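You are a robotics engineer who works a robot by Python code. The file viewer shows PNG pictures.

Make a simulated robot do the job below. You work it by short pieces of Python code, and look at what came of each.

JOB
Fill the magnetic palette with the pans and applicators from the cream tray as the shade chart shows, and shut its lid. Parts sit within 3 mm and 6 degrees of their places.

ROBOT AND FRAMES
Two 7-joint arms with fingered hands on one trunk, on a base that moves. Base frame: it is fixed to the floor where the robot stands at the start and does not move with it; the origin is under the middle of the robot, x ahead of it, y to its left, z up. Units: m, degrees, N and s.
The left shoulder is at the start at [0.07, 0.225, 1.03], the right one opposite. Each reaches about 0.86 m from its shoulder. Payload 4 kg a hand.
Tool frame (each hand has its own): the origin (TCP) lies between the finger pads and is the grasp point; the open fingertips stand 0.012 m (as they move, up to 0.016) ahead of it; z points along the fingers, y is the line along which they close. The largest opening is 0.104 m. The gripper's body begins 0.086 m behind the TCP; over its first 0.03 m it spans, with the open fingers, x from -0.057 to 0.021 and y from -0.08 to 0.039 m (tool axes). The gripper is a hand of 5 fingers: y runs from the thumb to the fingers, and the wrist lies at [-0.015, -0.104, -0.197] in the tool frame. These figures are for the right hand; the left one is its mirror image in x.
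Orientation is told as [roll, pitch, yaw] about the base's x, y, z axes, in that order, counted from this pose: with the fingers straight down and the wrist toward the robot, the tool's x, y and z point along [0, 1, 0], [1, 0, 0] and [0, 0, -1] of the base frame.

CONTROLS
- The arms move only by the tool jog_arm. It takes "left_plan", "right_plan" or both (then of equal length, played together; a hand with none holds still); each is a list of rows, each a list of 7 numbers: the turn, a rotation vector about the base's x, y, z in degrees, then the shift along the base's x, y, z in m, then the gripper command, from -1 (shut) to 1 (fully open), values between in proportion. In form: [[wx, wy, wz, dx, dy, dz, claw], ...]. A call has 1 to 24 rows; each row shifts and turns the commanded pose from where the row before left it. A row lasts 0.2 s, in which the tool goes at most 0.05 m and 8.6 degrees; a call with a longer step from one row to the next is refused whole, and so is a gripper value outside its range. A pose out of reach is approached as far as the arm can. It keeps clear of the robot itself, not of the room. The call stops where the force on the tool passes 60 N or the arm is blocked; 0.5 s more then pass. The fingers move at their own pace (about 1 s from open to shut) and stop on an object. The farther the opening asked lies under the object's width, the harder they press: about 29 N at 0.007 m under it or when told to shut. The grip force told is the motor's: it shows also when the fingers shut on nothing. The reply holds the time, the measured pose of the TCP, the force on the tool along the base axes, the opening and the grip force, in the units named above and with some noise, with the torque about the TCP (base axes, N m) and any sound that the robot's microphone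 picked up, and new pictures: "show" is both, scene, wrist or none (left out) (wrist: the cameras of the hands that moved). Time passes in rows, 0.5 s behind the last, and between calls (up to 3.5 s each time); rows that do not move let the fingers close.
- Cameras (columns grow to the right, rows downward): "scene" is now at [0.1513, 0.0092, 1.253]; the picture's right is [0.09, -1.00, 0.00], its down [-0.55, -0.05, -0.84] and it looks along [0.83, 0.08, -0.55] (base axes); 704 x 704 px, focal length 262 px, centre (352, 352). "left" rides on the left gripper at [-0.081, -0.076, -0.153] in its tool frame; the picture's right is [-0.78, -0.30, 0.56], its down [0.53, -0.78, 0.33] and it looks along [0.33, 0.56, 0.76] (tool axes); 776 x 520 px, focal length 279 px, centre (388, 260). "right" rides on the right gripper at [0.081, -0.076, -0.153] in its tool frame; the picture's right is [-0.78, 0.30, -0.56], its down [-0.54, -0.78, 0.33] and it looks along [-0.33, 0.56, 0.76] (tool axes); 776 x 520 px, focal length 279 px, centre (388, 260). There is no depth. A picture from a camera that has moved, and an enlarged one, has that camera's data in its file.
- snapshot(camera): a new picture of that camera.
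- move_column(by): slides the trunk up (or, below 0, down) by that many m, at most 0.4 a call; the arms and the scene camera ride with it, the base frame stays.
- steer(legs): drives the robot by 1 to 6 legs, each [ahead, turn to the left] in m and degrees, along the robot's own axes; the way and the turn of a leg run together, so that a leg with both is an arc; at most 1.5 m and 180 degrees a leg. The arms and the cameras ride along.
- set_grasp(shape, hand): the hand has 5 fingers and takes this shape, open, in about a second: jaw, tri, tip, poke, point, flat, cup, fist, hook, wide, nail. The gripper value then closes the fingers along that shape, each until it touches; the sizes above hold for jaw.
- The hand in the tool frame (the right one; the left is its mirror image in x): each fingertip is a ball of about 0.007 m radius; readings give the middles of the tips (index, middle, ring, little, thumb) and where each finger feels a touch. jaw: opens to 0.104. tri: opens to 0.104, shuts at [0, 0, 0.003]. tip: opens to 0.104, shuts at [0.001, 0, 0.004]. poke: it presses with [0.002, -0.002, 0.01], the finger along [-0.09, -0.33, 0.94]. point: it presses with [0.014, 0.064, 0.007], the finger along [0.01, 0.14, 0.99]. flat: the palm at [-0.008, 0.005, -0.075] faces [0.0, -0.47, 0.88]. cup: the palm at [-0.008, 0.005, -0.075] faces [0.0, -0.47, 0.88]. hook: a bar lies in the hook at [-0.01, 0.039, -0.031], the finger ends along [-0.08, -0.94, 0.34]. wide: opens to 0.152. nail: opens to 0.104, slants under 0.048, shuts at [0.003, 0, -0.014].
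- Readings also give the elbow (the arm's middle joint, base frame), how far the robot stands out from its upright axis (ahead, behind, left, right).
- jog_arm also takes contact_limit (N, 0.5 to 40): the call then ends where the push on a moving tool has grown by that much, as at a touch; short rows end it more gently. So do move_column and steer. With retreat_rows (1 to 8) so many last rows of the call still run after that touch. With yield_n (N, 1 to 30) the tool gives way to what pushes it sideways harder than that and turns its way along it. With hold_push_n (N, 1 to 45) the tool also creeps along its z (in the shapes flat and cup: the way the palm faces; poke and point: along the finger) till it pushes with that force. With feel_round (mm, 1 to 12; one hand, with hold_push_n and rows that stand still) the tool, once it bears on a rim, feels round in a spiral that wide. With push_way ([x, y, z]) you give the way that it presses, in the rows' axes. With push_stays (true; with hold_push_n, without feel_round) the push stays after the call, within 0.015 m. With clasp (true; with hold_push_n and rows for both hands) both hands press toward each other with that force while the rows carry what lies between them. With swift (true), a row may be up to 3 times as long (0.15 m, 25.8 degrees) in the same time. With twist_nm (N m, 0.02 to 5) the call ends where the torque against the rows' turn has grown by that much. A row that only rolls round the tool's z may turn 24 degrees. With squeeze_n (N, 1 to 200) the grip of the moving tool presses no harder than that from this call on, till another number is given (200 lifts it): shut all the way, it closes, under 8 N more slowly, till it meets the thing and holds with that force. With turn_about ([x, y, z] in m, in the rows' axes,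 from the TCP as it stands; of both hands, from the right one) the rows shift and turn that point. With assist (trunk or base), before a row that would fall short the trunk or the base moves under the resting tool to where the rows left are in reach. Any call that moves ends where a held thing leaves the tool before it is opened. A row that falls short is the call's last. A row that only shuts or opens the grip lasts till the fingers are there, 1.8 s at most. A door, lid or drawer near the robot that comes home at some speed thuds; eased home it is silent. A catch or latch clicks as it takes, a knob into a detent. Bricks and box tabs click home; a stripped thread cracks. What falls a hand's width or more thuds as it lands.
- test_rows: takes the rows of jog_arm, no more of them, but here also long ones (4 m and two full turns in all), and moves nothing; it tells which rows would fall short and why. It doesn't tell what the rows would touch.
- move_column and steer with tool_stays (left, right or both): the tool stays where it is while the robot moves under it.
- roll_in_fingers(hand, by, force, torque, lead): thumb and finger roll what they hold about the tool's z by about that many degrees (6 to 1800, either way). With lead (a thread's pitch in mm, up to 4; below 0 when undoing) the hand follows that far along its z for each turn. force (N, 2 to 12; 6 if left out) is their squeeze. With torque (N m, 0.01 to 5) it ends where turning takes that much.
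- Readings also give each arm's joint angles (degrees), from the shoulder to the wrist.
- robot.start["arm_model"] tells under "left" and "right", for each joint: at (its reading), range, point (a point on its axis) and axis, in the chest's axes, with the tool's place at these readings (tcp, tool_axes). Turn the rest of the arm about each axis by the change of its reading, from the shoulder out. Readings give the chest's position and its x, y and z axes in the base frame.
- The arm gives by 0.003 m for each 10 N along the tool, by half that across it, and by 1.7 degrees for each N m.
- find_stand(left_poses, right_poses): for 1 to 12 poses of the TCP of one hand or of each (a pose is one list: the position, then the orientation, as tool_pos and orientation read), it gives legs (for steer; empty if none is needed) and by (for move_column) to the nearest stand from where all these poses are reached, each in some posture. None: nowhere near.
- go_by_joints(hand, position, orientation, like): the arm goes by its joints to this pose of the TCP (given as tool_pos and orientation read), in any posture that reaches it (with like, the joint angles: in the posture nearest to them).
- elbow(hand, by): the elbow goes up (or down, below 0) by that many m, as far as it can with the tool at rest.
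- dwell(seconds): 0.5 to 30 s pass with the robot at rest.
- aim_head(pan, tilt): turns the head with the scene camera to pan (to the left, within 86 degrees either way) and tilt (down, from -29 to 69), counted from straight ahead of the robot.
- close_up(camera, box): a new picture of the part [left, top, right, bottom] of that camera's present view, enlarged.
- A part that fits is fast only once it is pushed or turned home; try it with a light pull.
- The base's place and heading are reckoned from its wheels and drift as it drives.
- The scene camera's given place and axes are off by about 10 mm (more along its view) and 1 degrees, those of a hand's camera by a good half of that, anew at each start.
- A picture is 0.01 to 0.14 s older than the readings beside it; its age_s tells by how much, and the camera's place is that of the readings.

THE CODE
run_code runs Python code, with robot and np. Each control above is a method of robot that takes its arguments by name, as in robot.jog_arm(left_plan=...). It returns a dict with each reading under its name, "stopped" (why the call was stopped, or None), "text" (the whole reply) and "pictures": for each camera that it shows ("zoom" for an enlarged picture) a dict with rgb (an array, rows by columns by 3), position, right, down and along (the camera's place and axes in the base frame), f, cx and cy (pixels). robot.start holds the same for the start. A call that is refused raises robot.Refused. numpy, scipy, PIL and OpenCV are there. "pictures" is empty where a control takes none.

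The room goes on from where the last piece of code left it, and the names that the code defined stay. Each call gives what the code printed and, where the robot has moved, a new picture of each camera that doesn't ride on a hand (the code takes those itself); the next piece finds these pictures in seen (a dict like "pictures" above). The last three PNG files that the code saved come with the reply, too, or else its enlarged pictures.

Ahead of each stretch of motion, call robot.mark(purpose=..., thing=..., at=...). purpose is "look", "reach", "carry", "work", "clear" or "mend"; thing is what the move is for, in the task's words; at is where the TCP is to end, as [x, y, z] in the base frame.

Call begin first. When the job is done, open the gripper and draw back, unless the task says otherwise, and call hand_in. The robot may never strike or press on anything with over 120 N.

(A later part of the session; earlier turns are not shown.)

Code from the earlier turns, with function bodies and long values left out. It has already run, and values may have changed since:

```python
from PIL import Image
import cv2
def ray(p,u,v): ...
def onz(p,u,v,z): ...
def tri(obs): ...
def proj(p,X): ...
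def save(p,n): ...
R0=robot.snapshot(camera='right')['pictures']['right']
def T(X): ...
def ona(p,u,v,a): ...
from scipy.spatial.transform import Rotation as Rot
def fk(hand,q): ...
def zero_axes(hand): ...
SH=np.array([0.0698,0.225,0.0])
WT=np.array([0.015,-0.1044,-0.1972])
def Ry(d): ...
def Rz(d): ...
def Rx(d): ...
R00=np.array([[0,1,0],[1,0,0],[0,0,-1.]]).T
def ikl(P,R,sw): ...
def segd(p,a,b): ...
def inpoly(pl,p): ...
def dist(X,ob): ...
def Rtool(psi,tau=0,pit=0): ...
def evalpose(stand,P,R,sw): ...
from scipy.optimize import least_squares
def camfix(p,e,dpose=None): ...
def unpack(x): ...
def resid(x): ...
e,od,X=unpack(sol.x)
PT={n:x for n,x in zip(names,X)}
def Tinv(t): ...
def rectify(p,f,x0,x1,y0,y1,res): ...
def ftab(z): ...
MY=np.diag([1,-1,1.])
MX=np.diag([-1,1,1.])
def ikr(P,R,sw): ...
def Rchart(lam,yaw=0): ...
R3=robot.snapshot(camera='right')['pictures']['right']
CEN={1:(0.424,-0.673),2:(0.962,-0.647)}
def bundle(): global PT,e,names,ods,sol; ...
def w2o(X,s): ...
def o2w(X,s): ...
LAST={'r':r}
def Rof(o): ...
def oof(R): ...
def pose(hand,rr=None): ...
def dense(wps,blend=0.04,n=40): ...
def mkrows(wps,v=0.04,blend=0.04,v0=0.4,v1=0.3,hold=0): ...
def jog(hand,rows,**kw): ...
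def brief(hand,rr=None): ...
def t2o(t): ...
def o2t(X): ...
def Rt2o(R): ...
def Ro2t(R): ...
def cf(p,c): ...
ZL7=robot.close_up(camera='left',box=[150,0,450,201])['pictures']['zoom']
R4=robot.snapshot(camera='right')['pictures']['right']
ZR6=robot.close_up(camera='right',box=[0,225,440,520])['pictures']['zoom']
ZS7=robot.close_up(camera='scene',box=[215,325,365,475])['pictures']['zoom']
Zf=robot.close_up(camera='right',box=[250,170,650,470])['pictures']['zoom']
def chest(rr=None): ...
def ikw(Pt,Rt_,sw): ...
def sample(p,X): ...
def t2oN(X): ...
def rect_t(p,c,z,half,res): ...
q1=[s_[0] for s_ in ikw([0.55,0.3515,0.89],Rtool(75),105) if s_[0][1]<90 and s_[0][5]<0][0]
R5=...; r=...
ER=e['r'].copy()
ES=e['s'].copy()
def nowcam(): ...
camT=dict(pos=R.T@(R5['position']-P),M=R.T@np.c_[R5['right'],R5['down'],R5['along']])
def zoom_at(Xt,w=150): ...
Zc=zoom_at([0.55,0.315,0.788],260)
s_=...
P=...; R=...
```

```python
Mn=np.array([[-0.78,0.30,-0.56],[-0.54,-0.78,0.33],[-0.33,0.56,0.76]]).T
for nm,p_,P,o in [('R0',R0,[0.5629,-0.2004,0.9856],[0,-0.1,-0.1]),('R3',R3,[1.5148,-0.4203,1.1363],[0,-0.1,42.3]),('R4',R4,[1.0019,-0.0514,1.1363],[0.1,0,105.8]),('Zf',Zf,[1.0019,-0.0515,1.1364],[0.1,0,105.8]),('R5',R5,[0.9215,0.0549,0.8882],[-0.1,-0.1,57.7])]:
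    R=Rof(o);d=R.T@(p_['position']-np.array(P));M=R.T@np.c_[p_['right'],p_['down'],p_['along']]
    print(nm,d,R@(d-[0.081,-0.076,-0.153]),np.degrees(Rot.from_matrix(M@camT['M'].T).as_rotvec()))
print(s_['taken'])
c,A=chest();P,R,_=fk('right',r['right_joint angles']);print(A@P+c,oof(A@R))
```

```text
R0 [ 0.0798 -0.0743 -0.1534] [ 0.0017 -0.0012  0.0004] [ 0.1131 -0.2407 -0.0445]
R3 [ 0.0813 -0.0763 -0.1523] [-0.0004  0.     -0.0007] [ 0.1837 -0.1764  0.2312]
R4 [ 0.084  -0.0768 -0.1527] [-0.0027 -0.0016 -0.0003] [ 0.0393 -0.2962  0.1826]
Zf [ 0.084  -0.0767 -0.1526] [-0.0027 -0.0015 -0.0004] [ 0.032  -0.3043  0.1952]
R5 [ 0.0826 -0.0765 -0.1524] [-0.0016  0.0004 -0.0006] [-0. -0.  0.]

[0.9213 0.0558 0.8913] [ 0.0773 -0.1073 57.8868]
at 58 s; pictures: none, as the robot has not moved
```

```python
from scipy.ndimage import gaussian_filter1d
def contour(kind,c,th,sz,n=64):
    if kind=='round':
        a=np.linspace(0,2*np.pi,n,endpoint=False);N=np.c_[np.cos(a),np.sin(a)];return c+N*sz[0],N
    L,Wd=sz;k=n//4;t=np.linspace(-0.82,0.82,k);P=[];N=[]
    for sx in (1,-1):
        P+=[np.c_[np.full(k,sx*L),t*Wd],np.c_[t*L,np.full(k,sx*Wd)]];N+=[np.tile([sx,0],(k,1)),np.tile([0,sx],(k,1))]
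    Rr=Rz(th)[:2,:2];return c+np.vstack(P)@Rr.T,np.vstack(N)@Rr.T
def shape_res(kind,c,th,sz,Q):
    d=Q-c
    if kind=='round': return np.linalg.norm(d,axis=1)-sz[0]
    d=d@Rz(th)[:2,:2];return np.maximum(np.abs(d[:,0])-sz[0],np.abs(d[:,1])-sz[1])
def fit_pan(p,kind,c,th,z,sz=None,wins=(0.006,0.002,0.001),free=True,tof=None):
    tof=tof or t2oN
    c=np.array(c[:2],float);sz=np.array(sz if sz is not None else ([0.0138] if kind=='round' else [0.0232,0.0167]))
    for win in wins:
        P,N=contour(kind,c,th,sz);s=np.arange(-win-0.0005,win+0.0005,0.00005)
        X=P[:,None,:]+N[:,None,:]*s[None,:,None];X=np.dstack([X,np.full(X.shape[:2],z)])
        I=sample(p,tof(X));ok=~np.isnan(I).any((1,2));I=np.nan_to_num(I)
        Xi=np.dstack([(c+(P-c)*0.6)[:,None,:],np.full((len(P),1),z)]);ci=np.nanmedian(sample(p,tof(Xi))[:,0],0)
        G=np.linalg.norm(gaussian_filter1d(I,3,axis=1,order=1),axis=2);Q=[]
        for i in range(len(P)):
            g=G[i];
            if not ok[i] or np.linalg.norm(I[i,:6].mean(0)-ci)>12+0.15*np.linalg.norm(ci): continue
            pk=[j for j in range(6,len(s)-6) if g[j]>=g[j-1] and g[j]>g[j+1] and g[j]>max(0.35*g.max(),0.5)]
            if pk: Q.append(P[i]+N[i]*s[pk[0]])
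        Q=np.array(Q)
        if len(Q)<12: return None
        def f(x): return np.r_[shape_res(kind,x[:2],x[2],sz*(x[3] if free else 1),Q)*1000,(x[3]-1)*3,(x[2]-th)*1e-3]
        x=least_squares(f,[*c,th,1],loss='soft_l1',f_scale=0.2,x_scale=[1e-3,1e-3,1,0.05]).x
        x=least_squares(f,x,loss='cauchy',f_scale=0.15,x_scale=[1e-3,1e-3,1,0.05]).x
        rs=f(x)[:-2];c=x[:2];th=x[2];sz=sz*(x[3] if free else 1)
    inl=np.abs(rs)<0.3
    return dict(c=np.r_[c,z],th=th,sz=sz,n=int(inl.sum()),rms=float(np.sqrt(np.mean(rs[inl]**2))),Q=Q[inl],uv=proj(p,tof(np.r_[c,z])),Quv=proj(p,tof(np.c_[Q[inl],np.full(inl.sum(),z)])))
PANS={n:dict(kind='rect' if n[0]=='R' else 'round',c=o2t(w2o(PT[n],3)),th={'Rcream':-15,'Rorange':44,'Rpink':-6,'Rbrown':48}.get(n,0)) for n in ['blue','white','green','teal','orange','pink','black','gray','red','purple','yellow','brown','Rcream','Rorange','Rpink','Rbrown']}
Zc2=zoom_at([0.70,0.25,0.788],260)
for nm,p_,E_ in [('ZR6',ZR6,ER),('ZS7',ZS7,ES),('Zc',Zc,ER),('Zc2',Zc2,ER)]:
    for n,d in PANS.items():
        pc=camfix(p_,E_);uv=proj(pc,t2o(d['c']))
        if not(0<uv[0]<p_['rgb'].shape[1] and 0<uv[1]<p_['rgb'].shape[0]): continue
        f=fit_pan(pc,d['kind'],d['c'],d['th'],0.7878)
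        if f: print(nm,n,f['c'],((f['c']-d['c'])[:2]*1000).round(1),round(f['th'],1),f['sz']*2,f['n'],round(f['rms'],2))
```

```text
ZR6 blue [0.5662 0.1645 0.7878] [0.  0.3] 0.0 [0.0273] 62 0.1
ZR6 white [0.5576 0.277  0.7878] [-0.4  0.4] 0.0 [0.0275] 46 0.14
ZR6 green [0.547  0.1047 0.7878] [-0.   0.1] -0.0 [0.0273] 63 0.1
ZR6 teal [0.7771 0.1149 0.7878] [1.1 0.3] 0.0 [0.0273] 40 0.12
ZR6 orange [0.6591 0.2609 0.7878] [0.  0.5] 0.0 [0.0271] 54 0.13
ZR6 pink [0.7238 0.3799 0.7878] [-0.4 -1. ] 0.0 [0.0281] 33 0.14
ZR6 black [0.611  0.2839 0.7878] [-0.6 -0. ] -0.0 [0.0271] 60 0.12
ZR6 gray [0.7713 0.2202 0.7878] [0.1 0. ] 0.0 [0.0274] 63 0.12
ZR6 red [0.7759 0.1693 0.7878] [ 0.1 -0. ] -0.0 [0.0272] 63 0.12
ZR6 purple [0.7328 0.1373 0.7878] [ 0.4 -0.1] 0.0 [0.0272] 63 0.11
ZR6 yellow [0.6849 0.1095 0.7878] [0.5 0.1] 0.0 [0.0272] 62 0.12
ZR6 brown [0.508  0.2806 0.7878] [-0.2  0.4] 0.0 [0.0271] 62 0.13
ZR6 Rcream [0.5504 0.3521 0.7878] [-0.4  0.5] -14.9 [0.0475 0.0342] 32 0.17
ZR6 Rorange [0.6267 0.3447 0.7878] [0.1 0.6] 45.3 [0.0469 0.0337] 32 0.14
ZR6 Rpink [0.5996 0.0993 0.7878] [0.2 0.2] -7.0 [0.0471 0.0339] 46 0.14
ZR6 Rbrown [0.673  0.1742 0.7878] [0.2 0.2] 48.5 [0.0469 0.0338] 42 0.13
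ZS7 blue [0.5655 0.1654 0.7878] [-0.6  1.2] 0.0 [0.0275] 64 0.11
ZS7 white [0.5572 0.2781 0.7878] [-0.8  1.5] 0.0 [0.0271] 62 0.12
ZS7 green [0.5462 0.1057 0.7878] [-0.9  1.1] 0.0 [0.0274] 64 0.09
ZS7 teal [0.7761 0.1151 0.7878] [-0.   0.6] 0.0 [0.0275] 60 0.1
ZS7 orange [0.6587 0.2615 0.7878] [-0.3  1.2] 0.0 [0.0275] 42 0.09
ZS7 pink [0.7241 0.3805 0.7878] [-0.  -0.4] 0.0 [0.0284] 38 0.15
ZS7 black [0.6108 0.2849 0.7878] [-0.8  0.9] 0.0 [0.0274] 61 0.11
ZS7 gray [0.7707 0.2205 0.7878] [-0.5  0.3] 0.0 [0.0276] 62 0.12
ZS7 red [0.7752 0.1695 0.7878] [-0.7  0.2] 0.0 [0.0275] 64 0.1
ZS7 purple [0.7319 0.1377 0.7878] [-0.5  0.3] 0.0 [0.0275] 60 0.1
ZS7 yellow [0.6838 0.11   0.7878] [-0.6  0.6] -0.0 [0.0276] 52 0.14
ZS7 brown [0.5077 0.2818 0.7878] [-0.5  1.7] -0.0 [0.0275] 61 0.11
ZS7 Rcream [0.5504 0.3537 0.7878] [-0.3  2.2] -15.4 [0.0469 0.0337] 51 0.15
ZS7 Rorange [0.6261 0.3458 0.7878] [-0.5  1.6] 45.0 [0.0471 0.0339] 39 0.14
ZS7 Rpink [0.5985 0.1001 0.7878] [-0.9  1. ] -7.0 [0.0467 0.0336] 40 0.14
ZS7 Rbrown [0.6722 0.1749 0.7878] [-0.6  1. ] 48.8 [0.0474 0.0341] 48 0.07
Zc white [0.5607 0.2748 0.7878] [ 2.7 -1.7] -0.0 [0.0272] 64 0.03
Zc orange [0.6621 0.2589 0.7878] [ 3.  -1.4] -0.0 [0.0275] 42 0.06
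Zc black [0.6141 0.2819 0.7878] [ 2.5 -2. ] 0.0 [0.0273] 33 0.04
Zc brown [0.5111 0.2785 0.7878] [ 2.9 -1.6] -0.0 [0.0274] 64 0.02
Zc Rcream [0.5536 0.35   0.7878] [ 2.8 -1.6] -15.1 [0.0472 0.034 ] 48 0.06
Zc2 orange [0.6621 0.2589 0.7878] [ 3.1 -1.4] 0.0 [0.0275] 64 0.05
Zc2 black [0.6141 0.282  0.7878] [ 2.6 -2. ] 0.0 [0.0273] 33 0.04
Zc2 gray [0.7741 0.2185 0.7878] [ 2.9 -1.7] 0.0 [0.0276] 64 0.08
at 60 s; pictures: 071_zoom.png
```

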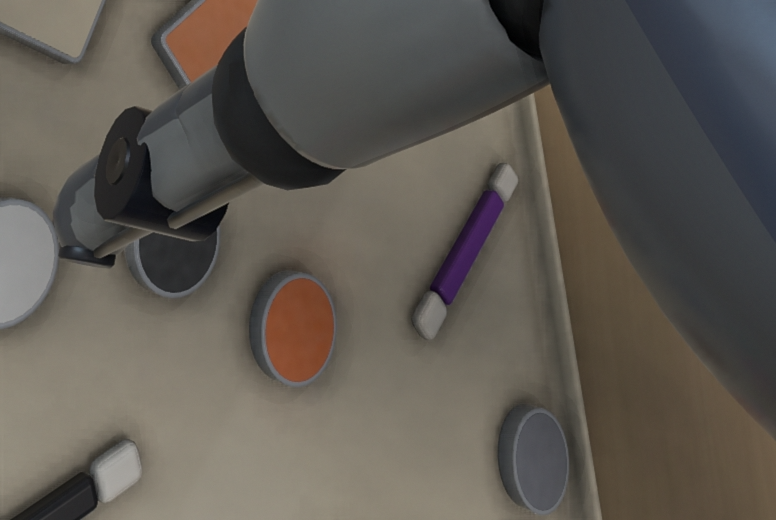

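```python
MN=camT['M']@Rot.from_rotvec(np.zeros(3)).as_matrix()
MN=Rot.from_rotvec(np.radians([0.09,-0.2,0.09])).as_matrix()@Rot.from_matrix(camT['M']).as_matrix();PN=np.array([0.081,-0.076,-0.153])
def camtool(p):
    R=np.c_[p['right'],p['down'],p['along']]@MN.T;R=Rot.from_matrix(R).as_matrix();return np.array(p['position'])-R@PN,R
def toolcam(p,E):
    q=dict(p);q.update(position=PN,right=MN[:,0],down=MN[:,1],along=MN[:,2]);return camfix(q,E)
def draw_tips(p,E,tips,name):
    im=p['rgb'].copy();q=toolcam(p,E)
    for t in tips:
        t=np.array(t);v=t-q['position'];v/=np.linalg.norm(v);a=np.cross(v,[0,0,1]);a/=np.linalg.norm(a);b=np.cross(v,a)
        for an in np.linspace(0,2*np.pi,40):
            u=proj(q,t+0.007*(a*np.cos(an)+b*np.sin(an)));cv2.circle(im,(int(round(u[0])),int(round(u[1]))),1,(255,255,0),-1)
    Image.fromarray(im).save(name)
Zi=robot.close_up(camera='right',box=[350,200,480,287])['pictures']['zoom'];Zth=robot.close_up(camera='right',box=[290,365,420,452])['pictures']['zoom']
tips=r['right_fingertips'];print(tips)
draw_tips(Zi,ER,[tips[0]],'a.png');draw_tips(Zth,ER,[tips[4]],'b.png')
```

```text
[[0.0001, 0.0581, 0.0021], [-0.0092, -0.0032, -0.0472], [-0.0252, -0.0079, -0.0549], [-0.0359, -0.0082, -0.062], [0.0006, -0.0601, 0.0019]]
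at 62 s; pictures: a.png, b.png
```

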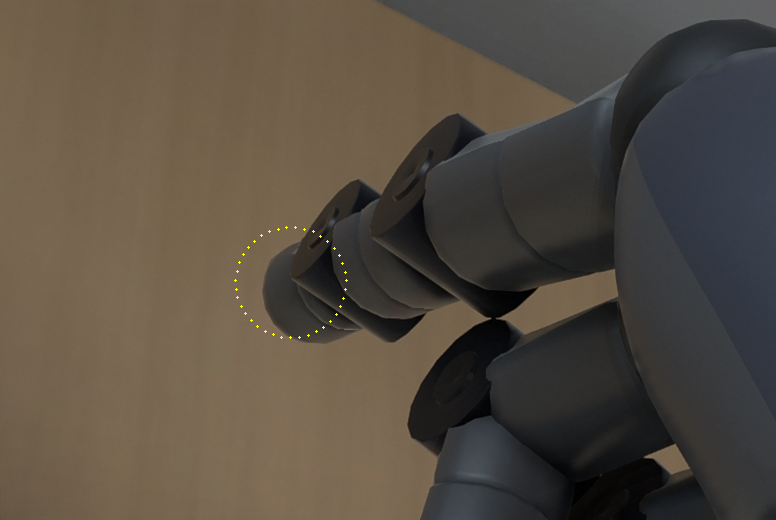

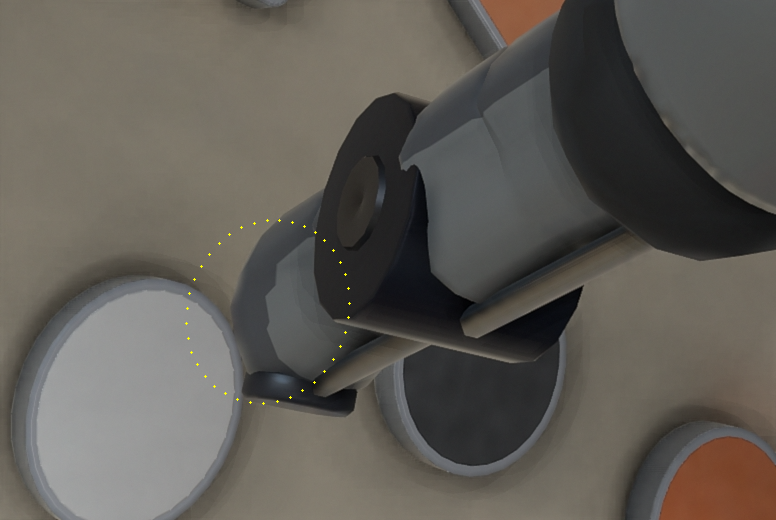

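```python
DB=[]  # observations: dict(view,cam,name,uv,Quv,kind)
VIEWS={}
def addview(key,p,cam,E_,names_=None,zt=0.7878,verbose=False):
    pc=camfix(p,E_);out={}
    for n,d in PANS.items():
        if (names_ and n not in names_) or d.get('gone'): continue
        uv=proj(pc,t2o(d['c']))
        if not(0<uv[0]<p['rgb'].shape[1] and 0<uv[1]<p['rgb'].shape[0]): continue
        f=fit_pan(pc,d['kind'],d['c'],d['th'],zt)
        if f and f['n']>=36 and np.linalg.norm((f['c']-d['c'])[:2])<0.006:
            DB.append(dict(view=key,p={k:v for k,v in p.items() if k!='rgb'},cam=cam,name=n,Quv=f['Quv'][::2],kind=d['kind']));out[n]=f
            if verbose: print(key,n,f['c'],((f['c']-d['c'])[:2]*1000).round(1),round(f['th'],1),f['sz']*2,f['n'],round(f['rms'],2))
    return out
nop=['blue','white','green','teal','orange','black','gray','red','purple','yellow','brown','Rcream','Rorange','Rpink','Rbrown']
addview('A',ZR6,'r',ER,nop);addview('S',ZS7,'s',ES,nop);addview('B',Zc,'r',ER);addview('B',Zc2,'r',ER)
TIPOBS=[(Zi,np.array([0.0001,0.0581,0.0021]),(313,294)),(Zth,np.array([0.0002,-0.0597,0.002]),(315,318))]
def backz(p,uv,z):
    D=np.array(p['along'])+np.outer((uv[:,0]-p['cx'])/p['f'],p['right'])+np.outer((uv[:,1]-p['cy'])/p['f'],p['down'])
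    return np.array(p['position'])+D*((z-p['position'][2])/D[:,2])[:,None]
def o2tN(X): return (np.asarray(X)-t2o(np.zeros(3)))@Rt2o(np.eye(3))
def calib(verbose=True):
    global ER,ES,ZP_TOP,SZR,SZQ
    pn=sorted({o['name'] for o in DB});vw=sorted({o['view'] for o in DB if o['cam']=='r'})
    x0=np.r_[ER,ES,0.7878,0.0137,0.0236,0.017,np.array([[*PANS[n]['c'][:2],np.radians(PANS[n]['th'])] for n in pn]).ravel(),np.zeros(6*len(vw))]
    k=16+3*len(pn)
    def f(x):
        E={'r':x[:6],'s':x[6:12]};pp=x[16:k].reshape(-1,3);dv=x[k:].reshape(-1,6);res=[]
        for o in DB:
            Ee=E[o['cam']]+(dv[vw.index(o['view'])] if o['cam']=='r' else 0)
            Q=o2tN(backz(camfix(o['p'],Ee),o['Quv'],x[12]))[:,:2];q=pp[pn.index(o['name'])]
            sg=0.0003 if o['p']['f']>700 and o['cam']=='r' else 0.0007
            res.append(shape_res(o['kind'],q[:2],np.degrees(q[2]),[x[13]] if o['kind']=='round' else x[14:16],Q)/sg)
        for p_,t,uv in TIPOBS: res.append((proj(toolcam(p_,x[:6]),t)-uv)/p_['f']*0.18/0.001)
        res+=[x[:3]/0.007,x[3:6]/0.005,x[6:9]/0.012,x[9:12]/0.008,(dv/[0.001,0.001,0.001,0.0005,0.0005,0.0005]).ravel(),(pp[:,2]-x0[16:k].reshape(-1,3)[:,2])*0.01]
        return np.concatenate(res)
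    so=least_squares(f,x0,x_scale=1e-3,max_nfev=12);x=so.x
    ER=x[:6];ES=x[6:12];ZP_TOP=x[12];SZR=x[13];SZQ=x[14:16]
    for n,q in zip(pn,x[16:k].reshape(-1,3)): PANS[n]['c']=np.r_[q[:2],x[12]];PANS[n]['th']=np.degrees(q[2])
    if verbose: print('ER',ER,'ES',ES,'z',x[12],'sizes',x[13:16]*2,'rms',np.sqrt(np.mean(so.fun**2)));print(x[k:].reshape(-1,6)*1000)
calib()
for n,d in PANS.items(): print(n,d['c'],round(d['th'],1))
for p_,t,uv in TIPOBS: print(proj(toolcam(p_,ER),t),uv)
print('tool by camera',o2t(camtool(Zc)[0]),oof(Ro2t(camtool(Zc)[1])),'reading',o2t(pose('right')[0]))
```

```text
ER [-0.0062 -0.0021  0.0013  0.0055 -0.0024  0.0065] ES [ 0.0082  0.0032  0.0127  0.0093  0.0024 -0.0127] z 0.788681908195724 sizes [0.0273 0.0471 0.0333] rms 0.24351562070868063
[[ 0.059   0.2247 -0.4671  0.0531  0.1754  0.2954]
 [-0.3202 -0.3164  0.4925 -0.0557 -0.0325 -0.3198]]
blue [0.5641 0.1628 0.7887] 0.0
white [0.556  0.275  0.7887] 0.0
green [0.5447 0.1033 0.7887] 0.0
teal [0.7742 0.1124 0.7887] -0.0
orange [0.6572 0.2585 0.7887] -0.0
pink [0.7242 0.3809 0.7876] 0
black [0.6093 0.2817 0.7887] -0.0
gray [0.7689 0.2175 0.7887] -0.0
red [0.7733 0.1666 0.7887] 0.0
purple [0.7301 0.1349 0.7887] 0.0
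yellow [0.6822 0.1075 0.7887] -0.0
brown [0.5066 0.2789 0.7887] -0.0
Rcream [0.5493 0.3501 0.7887] -15.4
Rorange [0.6248 0.3422 0.7887] 44.9
Rpink [0.597  0.0976 0.7887] -7.2
Rbrown [0.6707 0.172  0.7887] 48.5
[313.9016 293.1936] (313, 294)
[316.1171 313.4428] (315, 318)
tool by camera [0.5496 0.3509 0.8874] [ 0.1187 -0.2132 74.7423] reading [0.5518 0.3504 0.8882]
at 62 s; pictures: none, as the robot has not moved
```

```python
def snap():
    p=robot.snapshot(camera='right')['pictures']['right'];LAST['p']=p;return p
def cur():
    P,R=camtool(snap());return o2t(P),Ro2t(R)
def zoom_at(Xt,w=150):
    u,v=proj(camfix(LAST['p'],ER),t2o(Xt));h=w*520/776
    l=int(np.clip(u-w/2,0,776-w));t=int(np.clip(v-h/2,0,520-h))
    return robot.close_up(camera='right',box=[l,t,l+w,int(round(t+h))])['pictures']['zoom']
def cl(w): return float(np.clip(w/0.104*2-1,-1,1))
STATE={'claw':1.0}
def go(wps,v=0.04,blend=0.04,pre=[],post=[],test=False,v0=0.4,v1=0.3,**kw):
    P,R=cur()
    W=[(t2o(P),Rt2o(R),STATE['claw'])]+[(t2o(p),Rt2o(R_),c) for p,R_,c in wps]
    rows,_,_=mkrows(W,v=v,blend=blend,v0=v0,v1=v1);rows=pre+rows+post
    if test: return robot.test_rows(right_plan=rows)['text']
    rr=jog('right',rows,**kw);STATE['claw']=rows[-1][6];return rr
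def st():
    P,R=cur();rr=LAST['r']
    print('P',P,'o',oof(R).round(2),'F',rr['right_wrist_force'],'w',rr['right_width'],'g',rr['right_finger_force'],'tips',rr['right_fingertips'][0],rr['right_fingertips'][4],'q',np.round(rr['right_joint angles']),'t',rr['time'])
    for l in rr['text'].split('\n'):
        k=l.split(':')[0]
        if (k not in rr or 'touch' in k or 'sound' in k) and not k.startswith('left'): print('   ',l)
d=PANS['Rcream']
r=go([([*d['c'][:2],0.803],Rtool(d['th']+90),cl(0.046))],v=0.025,post=[[0,0,0,0,0,0,cl(0.046)]]);st()
Zg=zoom_at(d['c']+[0,0,0.008],200);save(Zg,'a.png')
Zs=robot.close_up(camera='scene',box=[215,310,305,400])['pictures']['zoom'];save(Zs,'b.png')
pl=robot.snapshot(camera='left')['pictures']['left'];u,v=proj(camfix(pl,e['l']),t2o(d['c']+[0,0,0.02]))
Zl=robot.close_up(camera='left',box=[int(u-60),int(v-40),int(u+60),int(v+40)])['pictures']['zoom'];save(Zl,'c.png')
```

```text
P [0.5524 0.3501 0.804 ] o [ 0.02 -0.09 74.81] F [-0.1, -0.2, -0.1] w 0.0445 g 0.2 tips [0.0013, 0.0301, -0.014] [0.0011, -0.0299, -0.0152] q [ 68.  13. -82.  56.  33. -83.  96.] t 66.2
at 66 s; pictures: scene, a.png, b.png, c.png
```

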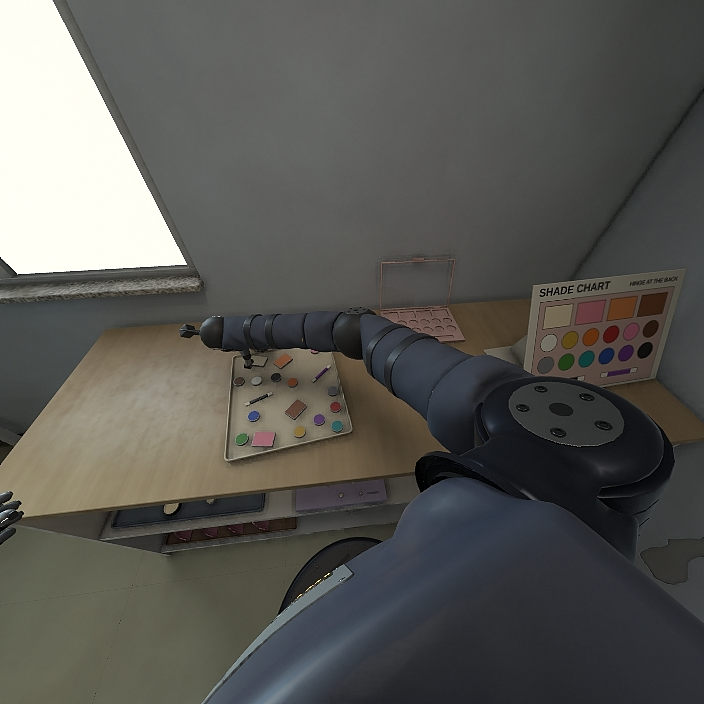

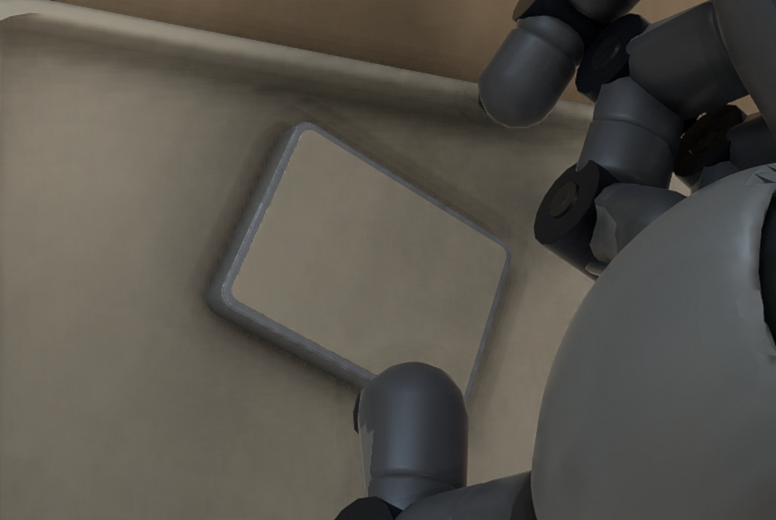

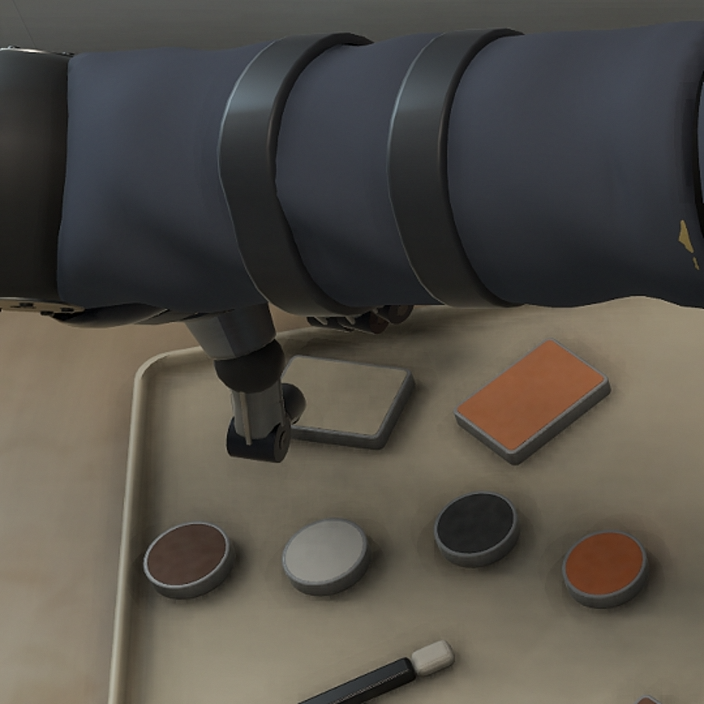

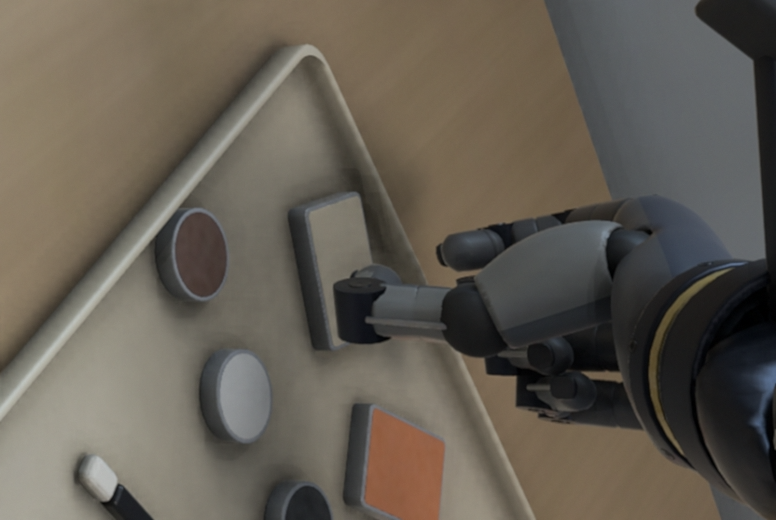

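```python
print('reading',o2t(pose('right')[0]),'cam',cur()[0])
f=addview('C',Zg,'r',ER,['Rcream'],zt=ZP_TOP,verbose=True)
Zh=robot.close_up(camera='right',box=[290,180,560,450])['pictures']['zoom']
q=toolcam(Zh,ER)
im=rectify(q,lambda Y,Z:np.stack([np.full_like(Y,0.002),Y,-Z],-1),-0.08,0.09,-0.01,0.11,0.0002)
for y in np.arange(-0.08,0.09,0.01): cv2.line(im,(int((y+0.08)/0.0002),0),(int((y+0.08)/0.0002),600),(255,255,0) if abs(y)<1e-6 else (90,120,90),1)
for z_ in np.arange(0,0.11,0.01): cv2.line(im,(0,int((0.11-z_)/0.0002)),(850,int((0.11-z_)/0.0002)),(255,255,0) if abs(z_)<1e-6 else (90,120,90),1)
Image.fromarray(im).save('a.png');save(Zh,'b.png')
```

```text
reading [0.5531 0.3508 0.8064] cam [0.5524 0.3501 0.804 ]
C Rcream [0.5519 0.3501 0.7887] [2.6 0. ] -15.3 [0.0474 0.0341] 46 0.04
at 66 s; pictures: a.png, b.png
```

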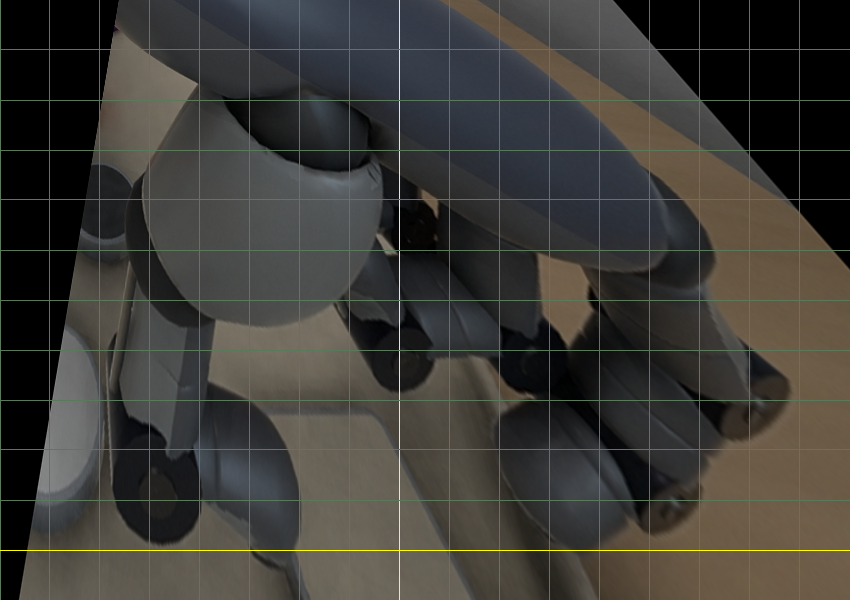

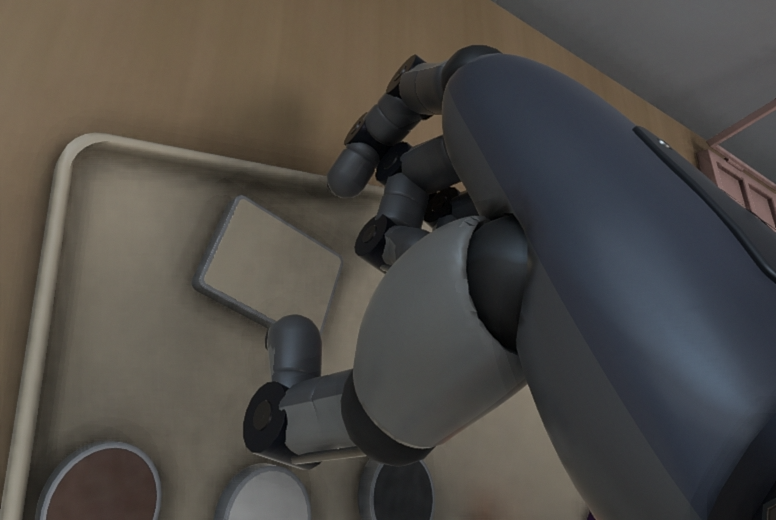

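```python
fc=f['Rcream'];pc=camfix(Zg,ER);th=np.radians(fc['th']);ex=np.array([np.cos(th),np.sin(th),0]);ey=np.array([-ex[1],ex[0],0])
# profile across the far short side and far long side (outer size), top plane
for nm,dirv,h,off in [('far short',ex,fc['sz'][0],ey*0.005),('far long',ey,fc['sz'][1],-ex*0.01),('near short',-ex,fc['sz'][0],ey*0.0),('near long',-ey,fc['sz'][1],-ex*0.012)]:
    s=np.arange(-0.001,0.007,0.00025);X=fc['c']+off+dirv*(h+s[:,None]);I=sample(pc,t2oN(X[None]))[0]
    print(nm,np.round(I.mean(1)).astype(int).tolist())
cam=o2t(pc['position']);print(cam-fc['c'],(cam-fc['c'])@ex,(cam-fc['c'])@ey)
p7=camfix(ZL7,e['l'],(*ods[1],*CEN[2]))
Image.fromarray(rectify(p7,ftab(0.788),0.945,1.225,0.365,0.565,0.0002)).save('a.png')
```

```text
far short [97, 98, 99, 99, 90, 77, 76, 75, 72, 68, 67, 68, 69, 69, 70, 74, 78, 79, 82, 87, 90, 91, 93, 94, 95, 96, 98, 100, 103, 106, 107, 108]
far long [107, 106, 106, 106, 92, 83, 85, 82, 72, 63, 59, 61, 62, 64, 66, 66, 66, 66, 65, 69, 69, 69, 68, 69, 69, 69, 72, 71, 73, 76, 77, 75]
near short [113, 114, 115, 120, 111, 93, 94, 94, 104, 122, 105, 82, 80, 77, 73, 69, 65, 61, 58, 57, 57, 58, 62, 65, 67, 70, 73, 75, 77, 79, 80, 82]
near long [108, 87, 87, 87, 87, 86, 78, 69, 63, 61, 58, 54, 50, 47, 40, 40, 43, 46, 49, 55, 59, 62, 66, 69, 71, 72, 73, 75, 78, 79, 81, 81]
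[-0.0908 -0.0468  0.1671] -0.07519316388931736 -0.06911812909013551
at 66 s; pictures: a.png
```

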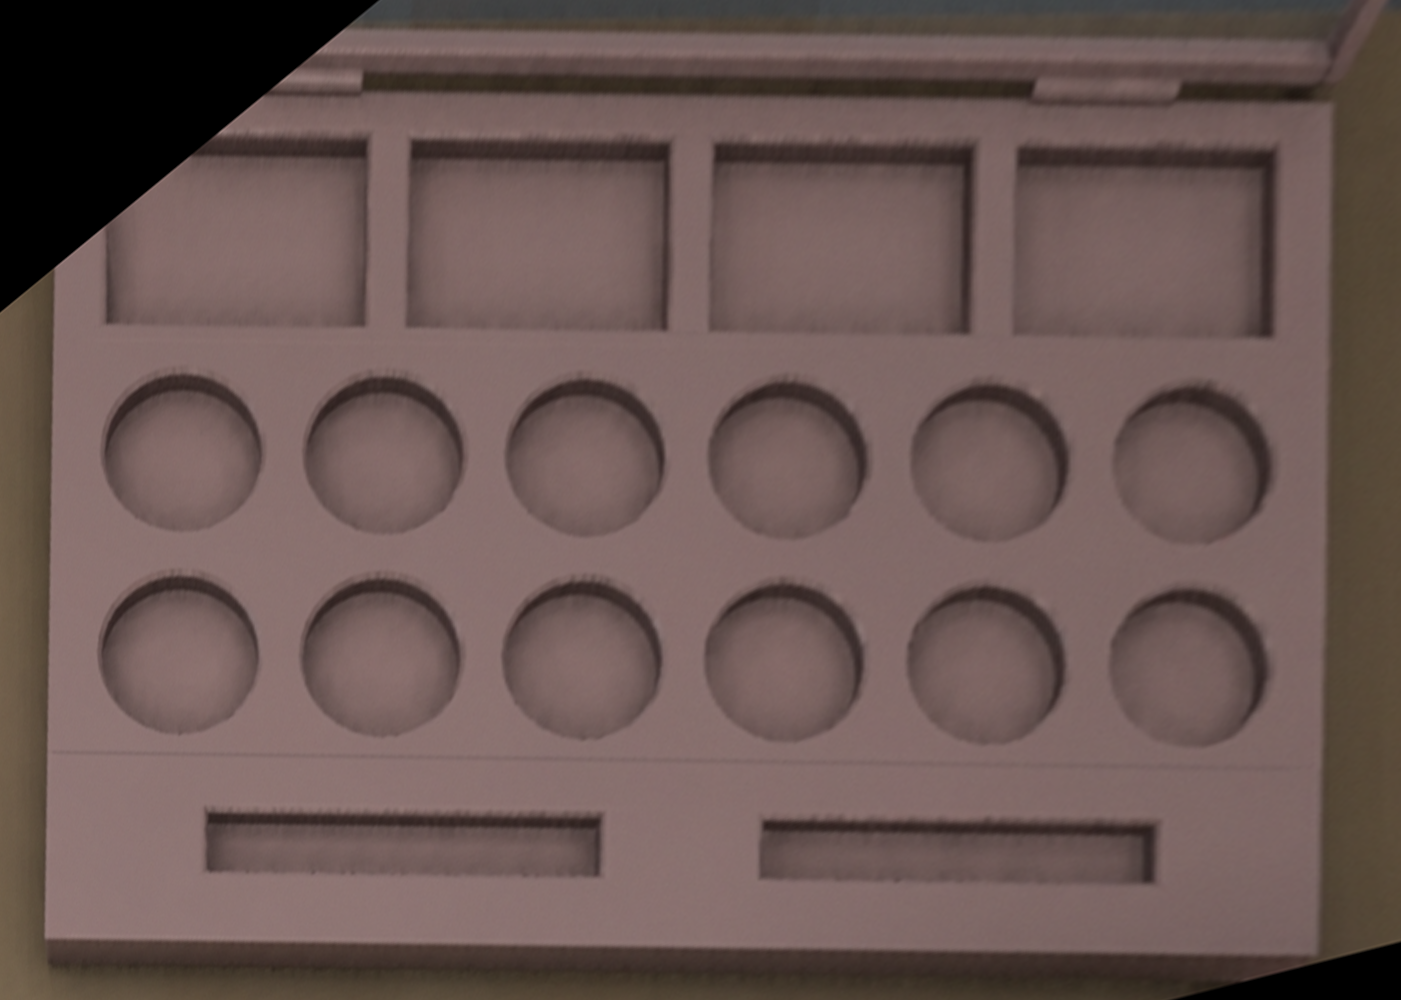

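```python
pl=robot.snapshot(camera='left')['pictures']['left']
def lzoom(Xt,w=130):
    u,v=proj(camfix(pl,e['l']),t2o(Xt));h=w*520/776;l=int(np.clip(u-w/2,0,776-w));t=int(np.clip(v-h/2,0,520-h))
    return robot.close_up(camera='left',box=[l,t,l+w,int(round(t+h))])['pictures']['zoom']
Zl2=lzoom([0.555,0.16,0.785]);save(Zl2,'a.png');pc=camfix(Zl2,e['l'])
fb=fit_pan(pc,'round',PANS['blue']['c'],0,ZP_TOP,wins=(0.008,0.003,0.001));print(fb['c'],fb['sz'])
v=o2t(pc['position'])-fb['c'];print(v);v[2]=0;v/=np.linalg.norm(v)
hs=np.arange(0.002,-0.012,-0.0005);X=fb['c']+v*0.015+np.outer(hs,[0,0,1]);I=sample(pc,t2oN(X[None]))[0]
print([(round(h*1000,1),int(i)) for h,i in zip(hs,I.mean(1))])
def Rt(psi,tau=0): return Rz(psi)@Rx(tau)@R00
print(Rt(0,15)@np.array([0,0,-1]))
def feas(P,R,dz=0,sws=(85,100,115)):
    c,A=chest();out=[]
    W=np.array(P)+R@MX@WT;dd=np.linalg.norm(A.T@(t2o(W)-c-[0,0,dz])-MY@SH)
    for sw in sws:
        ss=[s for s in ikr(A.T@(t2o(P)-c-[0,0,dz]),A.T@Rt2o(R),sw) if s[0][1]<90 and s[0][5]<0]
        out.append((ss[0][0].round(0).astype(int).tolist(),round(ss[0][1])) if ss else None)
    return round(dd,3),out
for dz in (0,-0.08):
  print('dz',dz)
  for n,P,R in [('rect1',(0.992,0.517,0.799),Rt(-1,15)),('rect4',(1.174,0.514,0.799),Rt(-1,15)),('cream',(0.55,0.35,0.792),Rt(165,15)),('Rorange',(0.625,0.342,0.792),Rt(45,15)),('Rbrown',(0.67,0.172,0.792),Rt(48,15)),('Rpink',(0.597,0.098,0.792),Rt(173,15)),('teal',(0.774,0.112,0.792),Rt(53)),('teal',(0.774,0.112,0.792),Rt(75)),('red',(0.773,0.167,0.792),Rt(98)),('r2_6',(1.18,0.472,0.79),Rt(45))]:
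    print(n,feas(P,R,dz))
```

```text
[0.5674 0.1632 0.7887] [0.0137]
[-0.285  -0.3369  0.3662]
[(np.float64(2.0), 93), (np.float64(1.5), 93), (np.float64(1.0), 115), (np.float64(0.5), 133), (np.float64(0.0), 120), (np.float64(-0.5), 89), (np.float64(-1.0), 71), (np.float64(-1.5), 68), (np.float64(-2.0), 65), (np.float64(-2.5), 62), (np.float64(-3.0), 59), (np.float64(-3.5), 57), (np.float64(-4.0), 55), (np.float64(-4.5), 53), (np.float64(-5.0), 51), (np.float64(-5.5), 48), (np.float64(-6.0), 45), (np.float64(-6.5), 41), (np.float64(-7.0), 52), (np.float64(-7.5), 81), (np.float64(-8.0), 93), (np.float64(-8.5), 100), (np.float64(-9.0), 106), (np.float64(-9.5), 111), (np.float64(-10.0), 115), (np.float64(-10.5), 116), (np.float64(-11.0), 118), (np.float64(-11.5), 120)]
[ 0.     -0.2588  0.9659]
dz 0
rect1 (np.float64(0.62), [([68, 43, -85, 37, 49, -80, 132], 35), ([62, 42, -66, 37, 35, -83, 129], 32), ([56, 39, -49, 37, 21, -86, 124], 29)])
rect4 (np.float64(0.627), [([59, 57, -73, 32, 47, -67, 117], 30), ([53, 55, -53, 32, 34, -70, 114], 30), ([48, 52, -35, 32, 21, -72, 110], 30)])
cream (np.float64(0.622), [([72, 21, -94, 35, 127, -48, -43], 33), ([67, 21, -78, 35, 111, -52, -40], 33), ([63, 19, -62, 35, 96, -56, -39], 33)])
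Rorange (np.float64(0.537), [([73, 24, -100, 73, 43, -87, 143], 28), ([64, 24, -84, 73, 31, -93, 136], 22), ([54, 22, -68, 73, 19, -97, 128], 18)])
Rbrown (np.float64(0.404), [([73, 28, -110, 109, 43, -103, 170], 2), ([60, 30, -94, 109, 32, -110, 159], 5), None])
Rpink (np.float64(0.422), [([70, 43, -102, 105, 70, -30, 20], 39), ([54, 43, -81, 105, 68, -42, 13], 39), ([39, 40, -62, 105, 64, -53, 6], 39)])
teal (np.float64(0.332), [([73, 37, -113, 125, 49, -108, 165], 7), None, None])
teal (np.float64(0.302), [([71, 43, -115, 131, 32, -104, 145], 11), ([52, 46, -95, 131, 23, -110, 132], 5), ([34, 45, -74, 131, 12, -114, 118], 1)])
red (np.float64(0.312), [([63, 58, -103, 129, 19, -84, 111], 15), ([38, 58, -75, 129, 14, -88, 98], 15), ([18, 52, -51, 129, 8, -90, 84], 15)])
r2_6 (np.float64(0.581), [([34, 72, -49, 57, 46, -56, 76], 55), ([22, 66, -25, 57, 36, -60, 70], 55), ([18, 59, -8, 57, 26, -64, 63], 51)])
dz -0.08
rect1 (np.float64(0.599), [([77, 50, -89, 49, 51, -89, 132], 26), ([68, 49, -68, 49, 38, -93, 128], 22), ([60, 46, -49, 49, 24, -97, 122], 18)])
rect4 (np.float64(0.606), [([69, 65, -80, 45, 50, -77, 117], 38), ([57, 63, -55, 45, 37, -81, 113], 34), ([49, 59, -34, 45, 24, -84, 108], 31)])
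cream (np.float64(0.601), [([80, 28, -95, 48, 122, -50, -32], 42), ([73, 27, -78, 48, 106, -55, -28], 46), ([67, 25, -61, 48, 92, -62, -27], 46)])
Rorange (np.float64(0.512), [([81, 27, -99, 81, 48, -94, 141], 21), ([71, 27, -82, 81, 36, -101, 134], 14), ([60, 25, -66, 81, 23, -106, 125], 9)])
Rbrown (np.float64(0.37), [([82, 30, -105, 117, 52, -109, 168], 4), None, None])
Rpink (np.float64(0.389), [([80, 46, -101, 113, 77, -37, 23], 31), ([62, 46, -79, 113, 73, -49, 18], 31), ([46, 42, -59, 113, 68, -61, 13], 31)])
teal (np.float64(0.293), [([82, 40, -108, 133, 61, -114, 165], 1), None, None])
teal (np.float64(0.258), [([81, 45, -110, 140, 44, -109, 144], 4), None, None])
red (np.float64(0.269), [([77, 61, -103, 138, 31, -89, 108], 6), ([49, 61, -72, 138, 26, -96, 96], 6), ([27, 54, -48, 138, 20, -102, 82], 6)])
r2_6 (np.float64(0.559), [([42, 80, -54, 66, 51, -63, 75], 52), ([22, 73, -21, 66, 41, -69, 68], 46), ([17, 66, -4, 66, 31, -74, 61], 41)])
at 66 s; pictures: a.png
```

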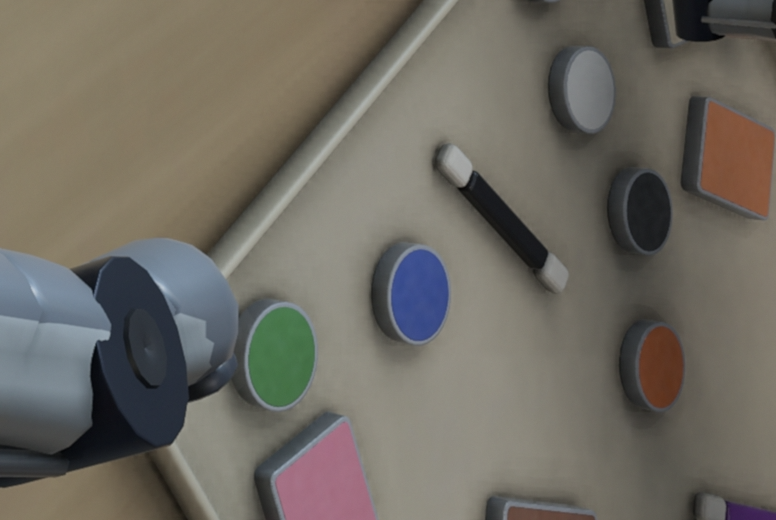

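```python
def grid_img(p,c,z,half,res,name,step=0.005,marks=[],th=0):
    Rr=Rz(th)[:2,:2]
    def ff(A,B):
        Q=np.stack([A,B],-1)@Rr.T+np.array(c[:2]);return t2oN(np.dstack([Q,np.full_like(A,z)]))
    im=rectify(p,ff,-half[0],half[0],-half[1],half[1],res).copy()
    im=np.clip(im.astype(float)*1.5,0,255).astype(np.uint8)
    H,W_=im.shape[:2];ov=im.copy()
    if step:
        for k in range(-int(half[0]/step),int(half[0]/step)+1):
            x=int(round((k*step+half[0])/res));cv2.line(ov,(x,0),(x,H),(255,255,0) if k==0 else (0,255,0),1)
        for k in range(-int(half[1]/step),int(half[1]/step)+1):
            y=int(round((half[1]-k*step)/res));cv2.line(ov,(0,y),(W_,y),(255,255,0) if k==0 else (0,255,0),1)
        im=(im*0.7+ov*0.3).astype(np.uint8)
    for m in marks:
        for q in (np.array(m)[:,:2]-np.array(c[:2]))@Rr: cv2.circle(im,(int(round((q[0]+half[0])/res)),int(round((half[1]-q[1])/res))),1,(255,0,0),-1)
    if name: Image.fromarray(im).save(name)
    return im
AB=np.array([0.5706,0.2141,0.785]);ABth=24.4
robot.mark(purpose='reach',thing='black applicator',at=t2o([*AB[:2],0.776]).tolist())
r=go([([*AB[:2]+[0.002,0],0.795],Rt(ABth+90),cl(0.02))],v=0.035,post=[[0,0,0,0,0,0,cl(0.02)]]);st()
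Za=zoom_at(AB,220);save(Za,'a.png')
grid_img(camfix(Za,ER),AB,0.785,(0.05,0.03),0.0001,'b.png',th=ABth)
Za2=zoom_at(AB,400);addview('D',Za2,'r',ER,zt=ZP_TOP,verbose=True);
```

```text
P [0.5704 0.2141 0.7958] o [ -0.17   0.33 114.49] F [-0.5, 0.1, -0.2] w 0.0204 g 0.0 tips [0.0025, 0.0182, -0.0135] [0.0022, -0.0172, -0.0149] q [ 65.  30. -90.  98.  29. -75.  86.] t 68.4
D blue [0.565  0.1636 0.7887] [0.9 0.8] 0.0 [0.0276] 64 0.04
D brown [0.5069 0.28   0.7887] [0.3 1.1] -0.0 [0.0274] 64 0.08
at 68 s; pictures: scene, a.png, b.png
```

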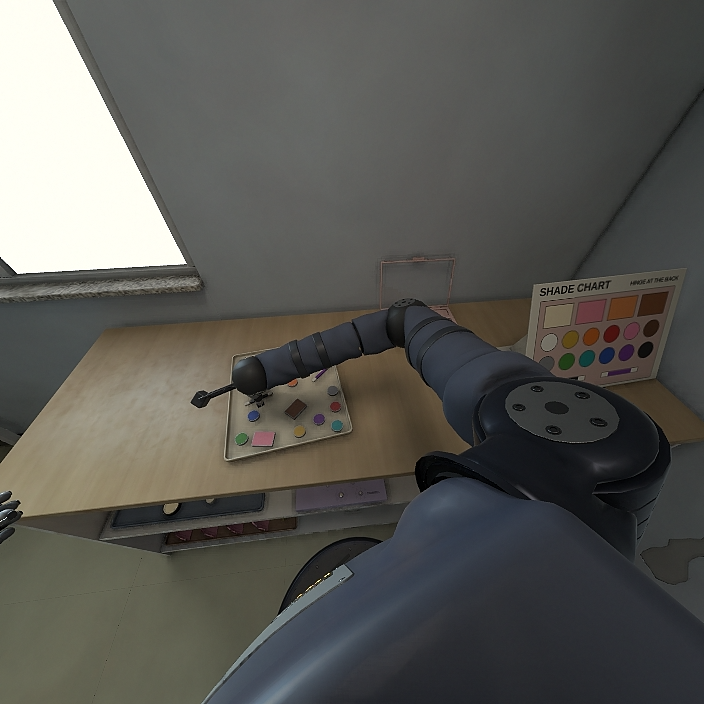

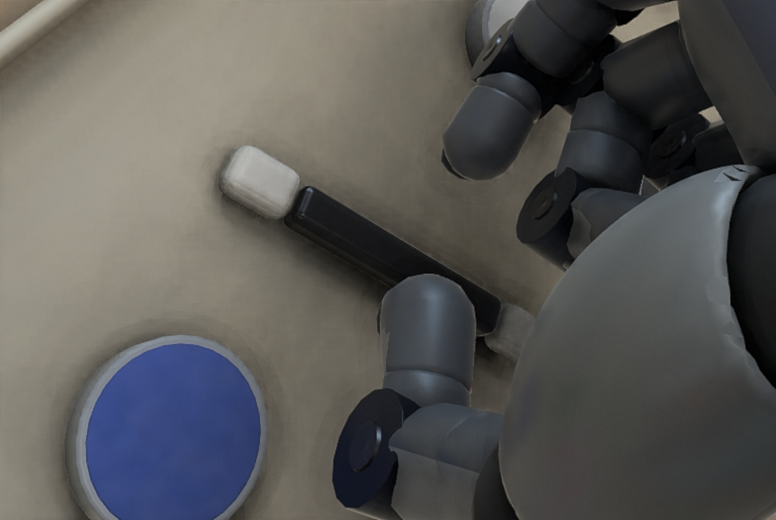

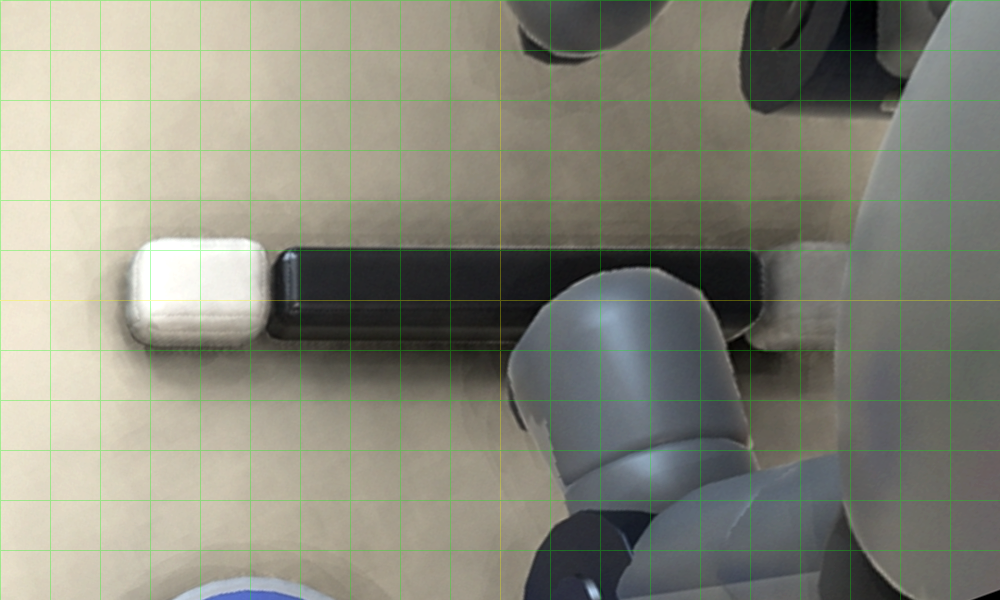

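```python
ex=Rz(ABth)@[1,0,0];ey=Rz(ABth)@[0,1,0]
tgt=AB+ex*(0.0009+0.0025)+ey*0.0003
r=go([([*tgt[:2],0.7795],Rt(ABth-0.3+90),cl(0.02))],v=0.008,contact_limit=3);st()
r=jog('right',[[0,0,0,0,0,0,cl(0.02)]]*3,hold_push_n=3);st()
Za=zoom_at(AB,220);save(Za,'a.png')
```

```text
P [0.574  0.2156 0.7795] o [ -0.08   0.04 113.97] F [0.6, -0.3, 0.3] w 0.0204 g 0.0 tips [0.0025, 0.0182, -0.0135] [0.0022, -0.0172, -0.0149] q [ 63.  30. -91.  97.  27. -74.  87.] t 69.8
P [0.5749 0.216  0.7754] o [ -0.01  -0.01 113.98] F [0.9, -0.6, 0.9] w 0.0203 g 0.0 tips [0.0029, 0.0166, -0.0141] [0.0022, -0.0172, -0.0149] q [ 63.  30. -91.  96.  27. -73.  87.] t 70.9
    right_touch: [[0.0067, 0.0127, -0.0071], -, -, -, -]
at 71 s; pictures: scene, a.png
```

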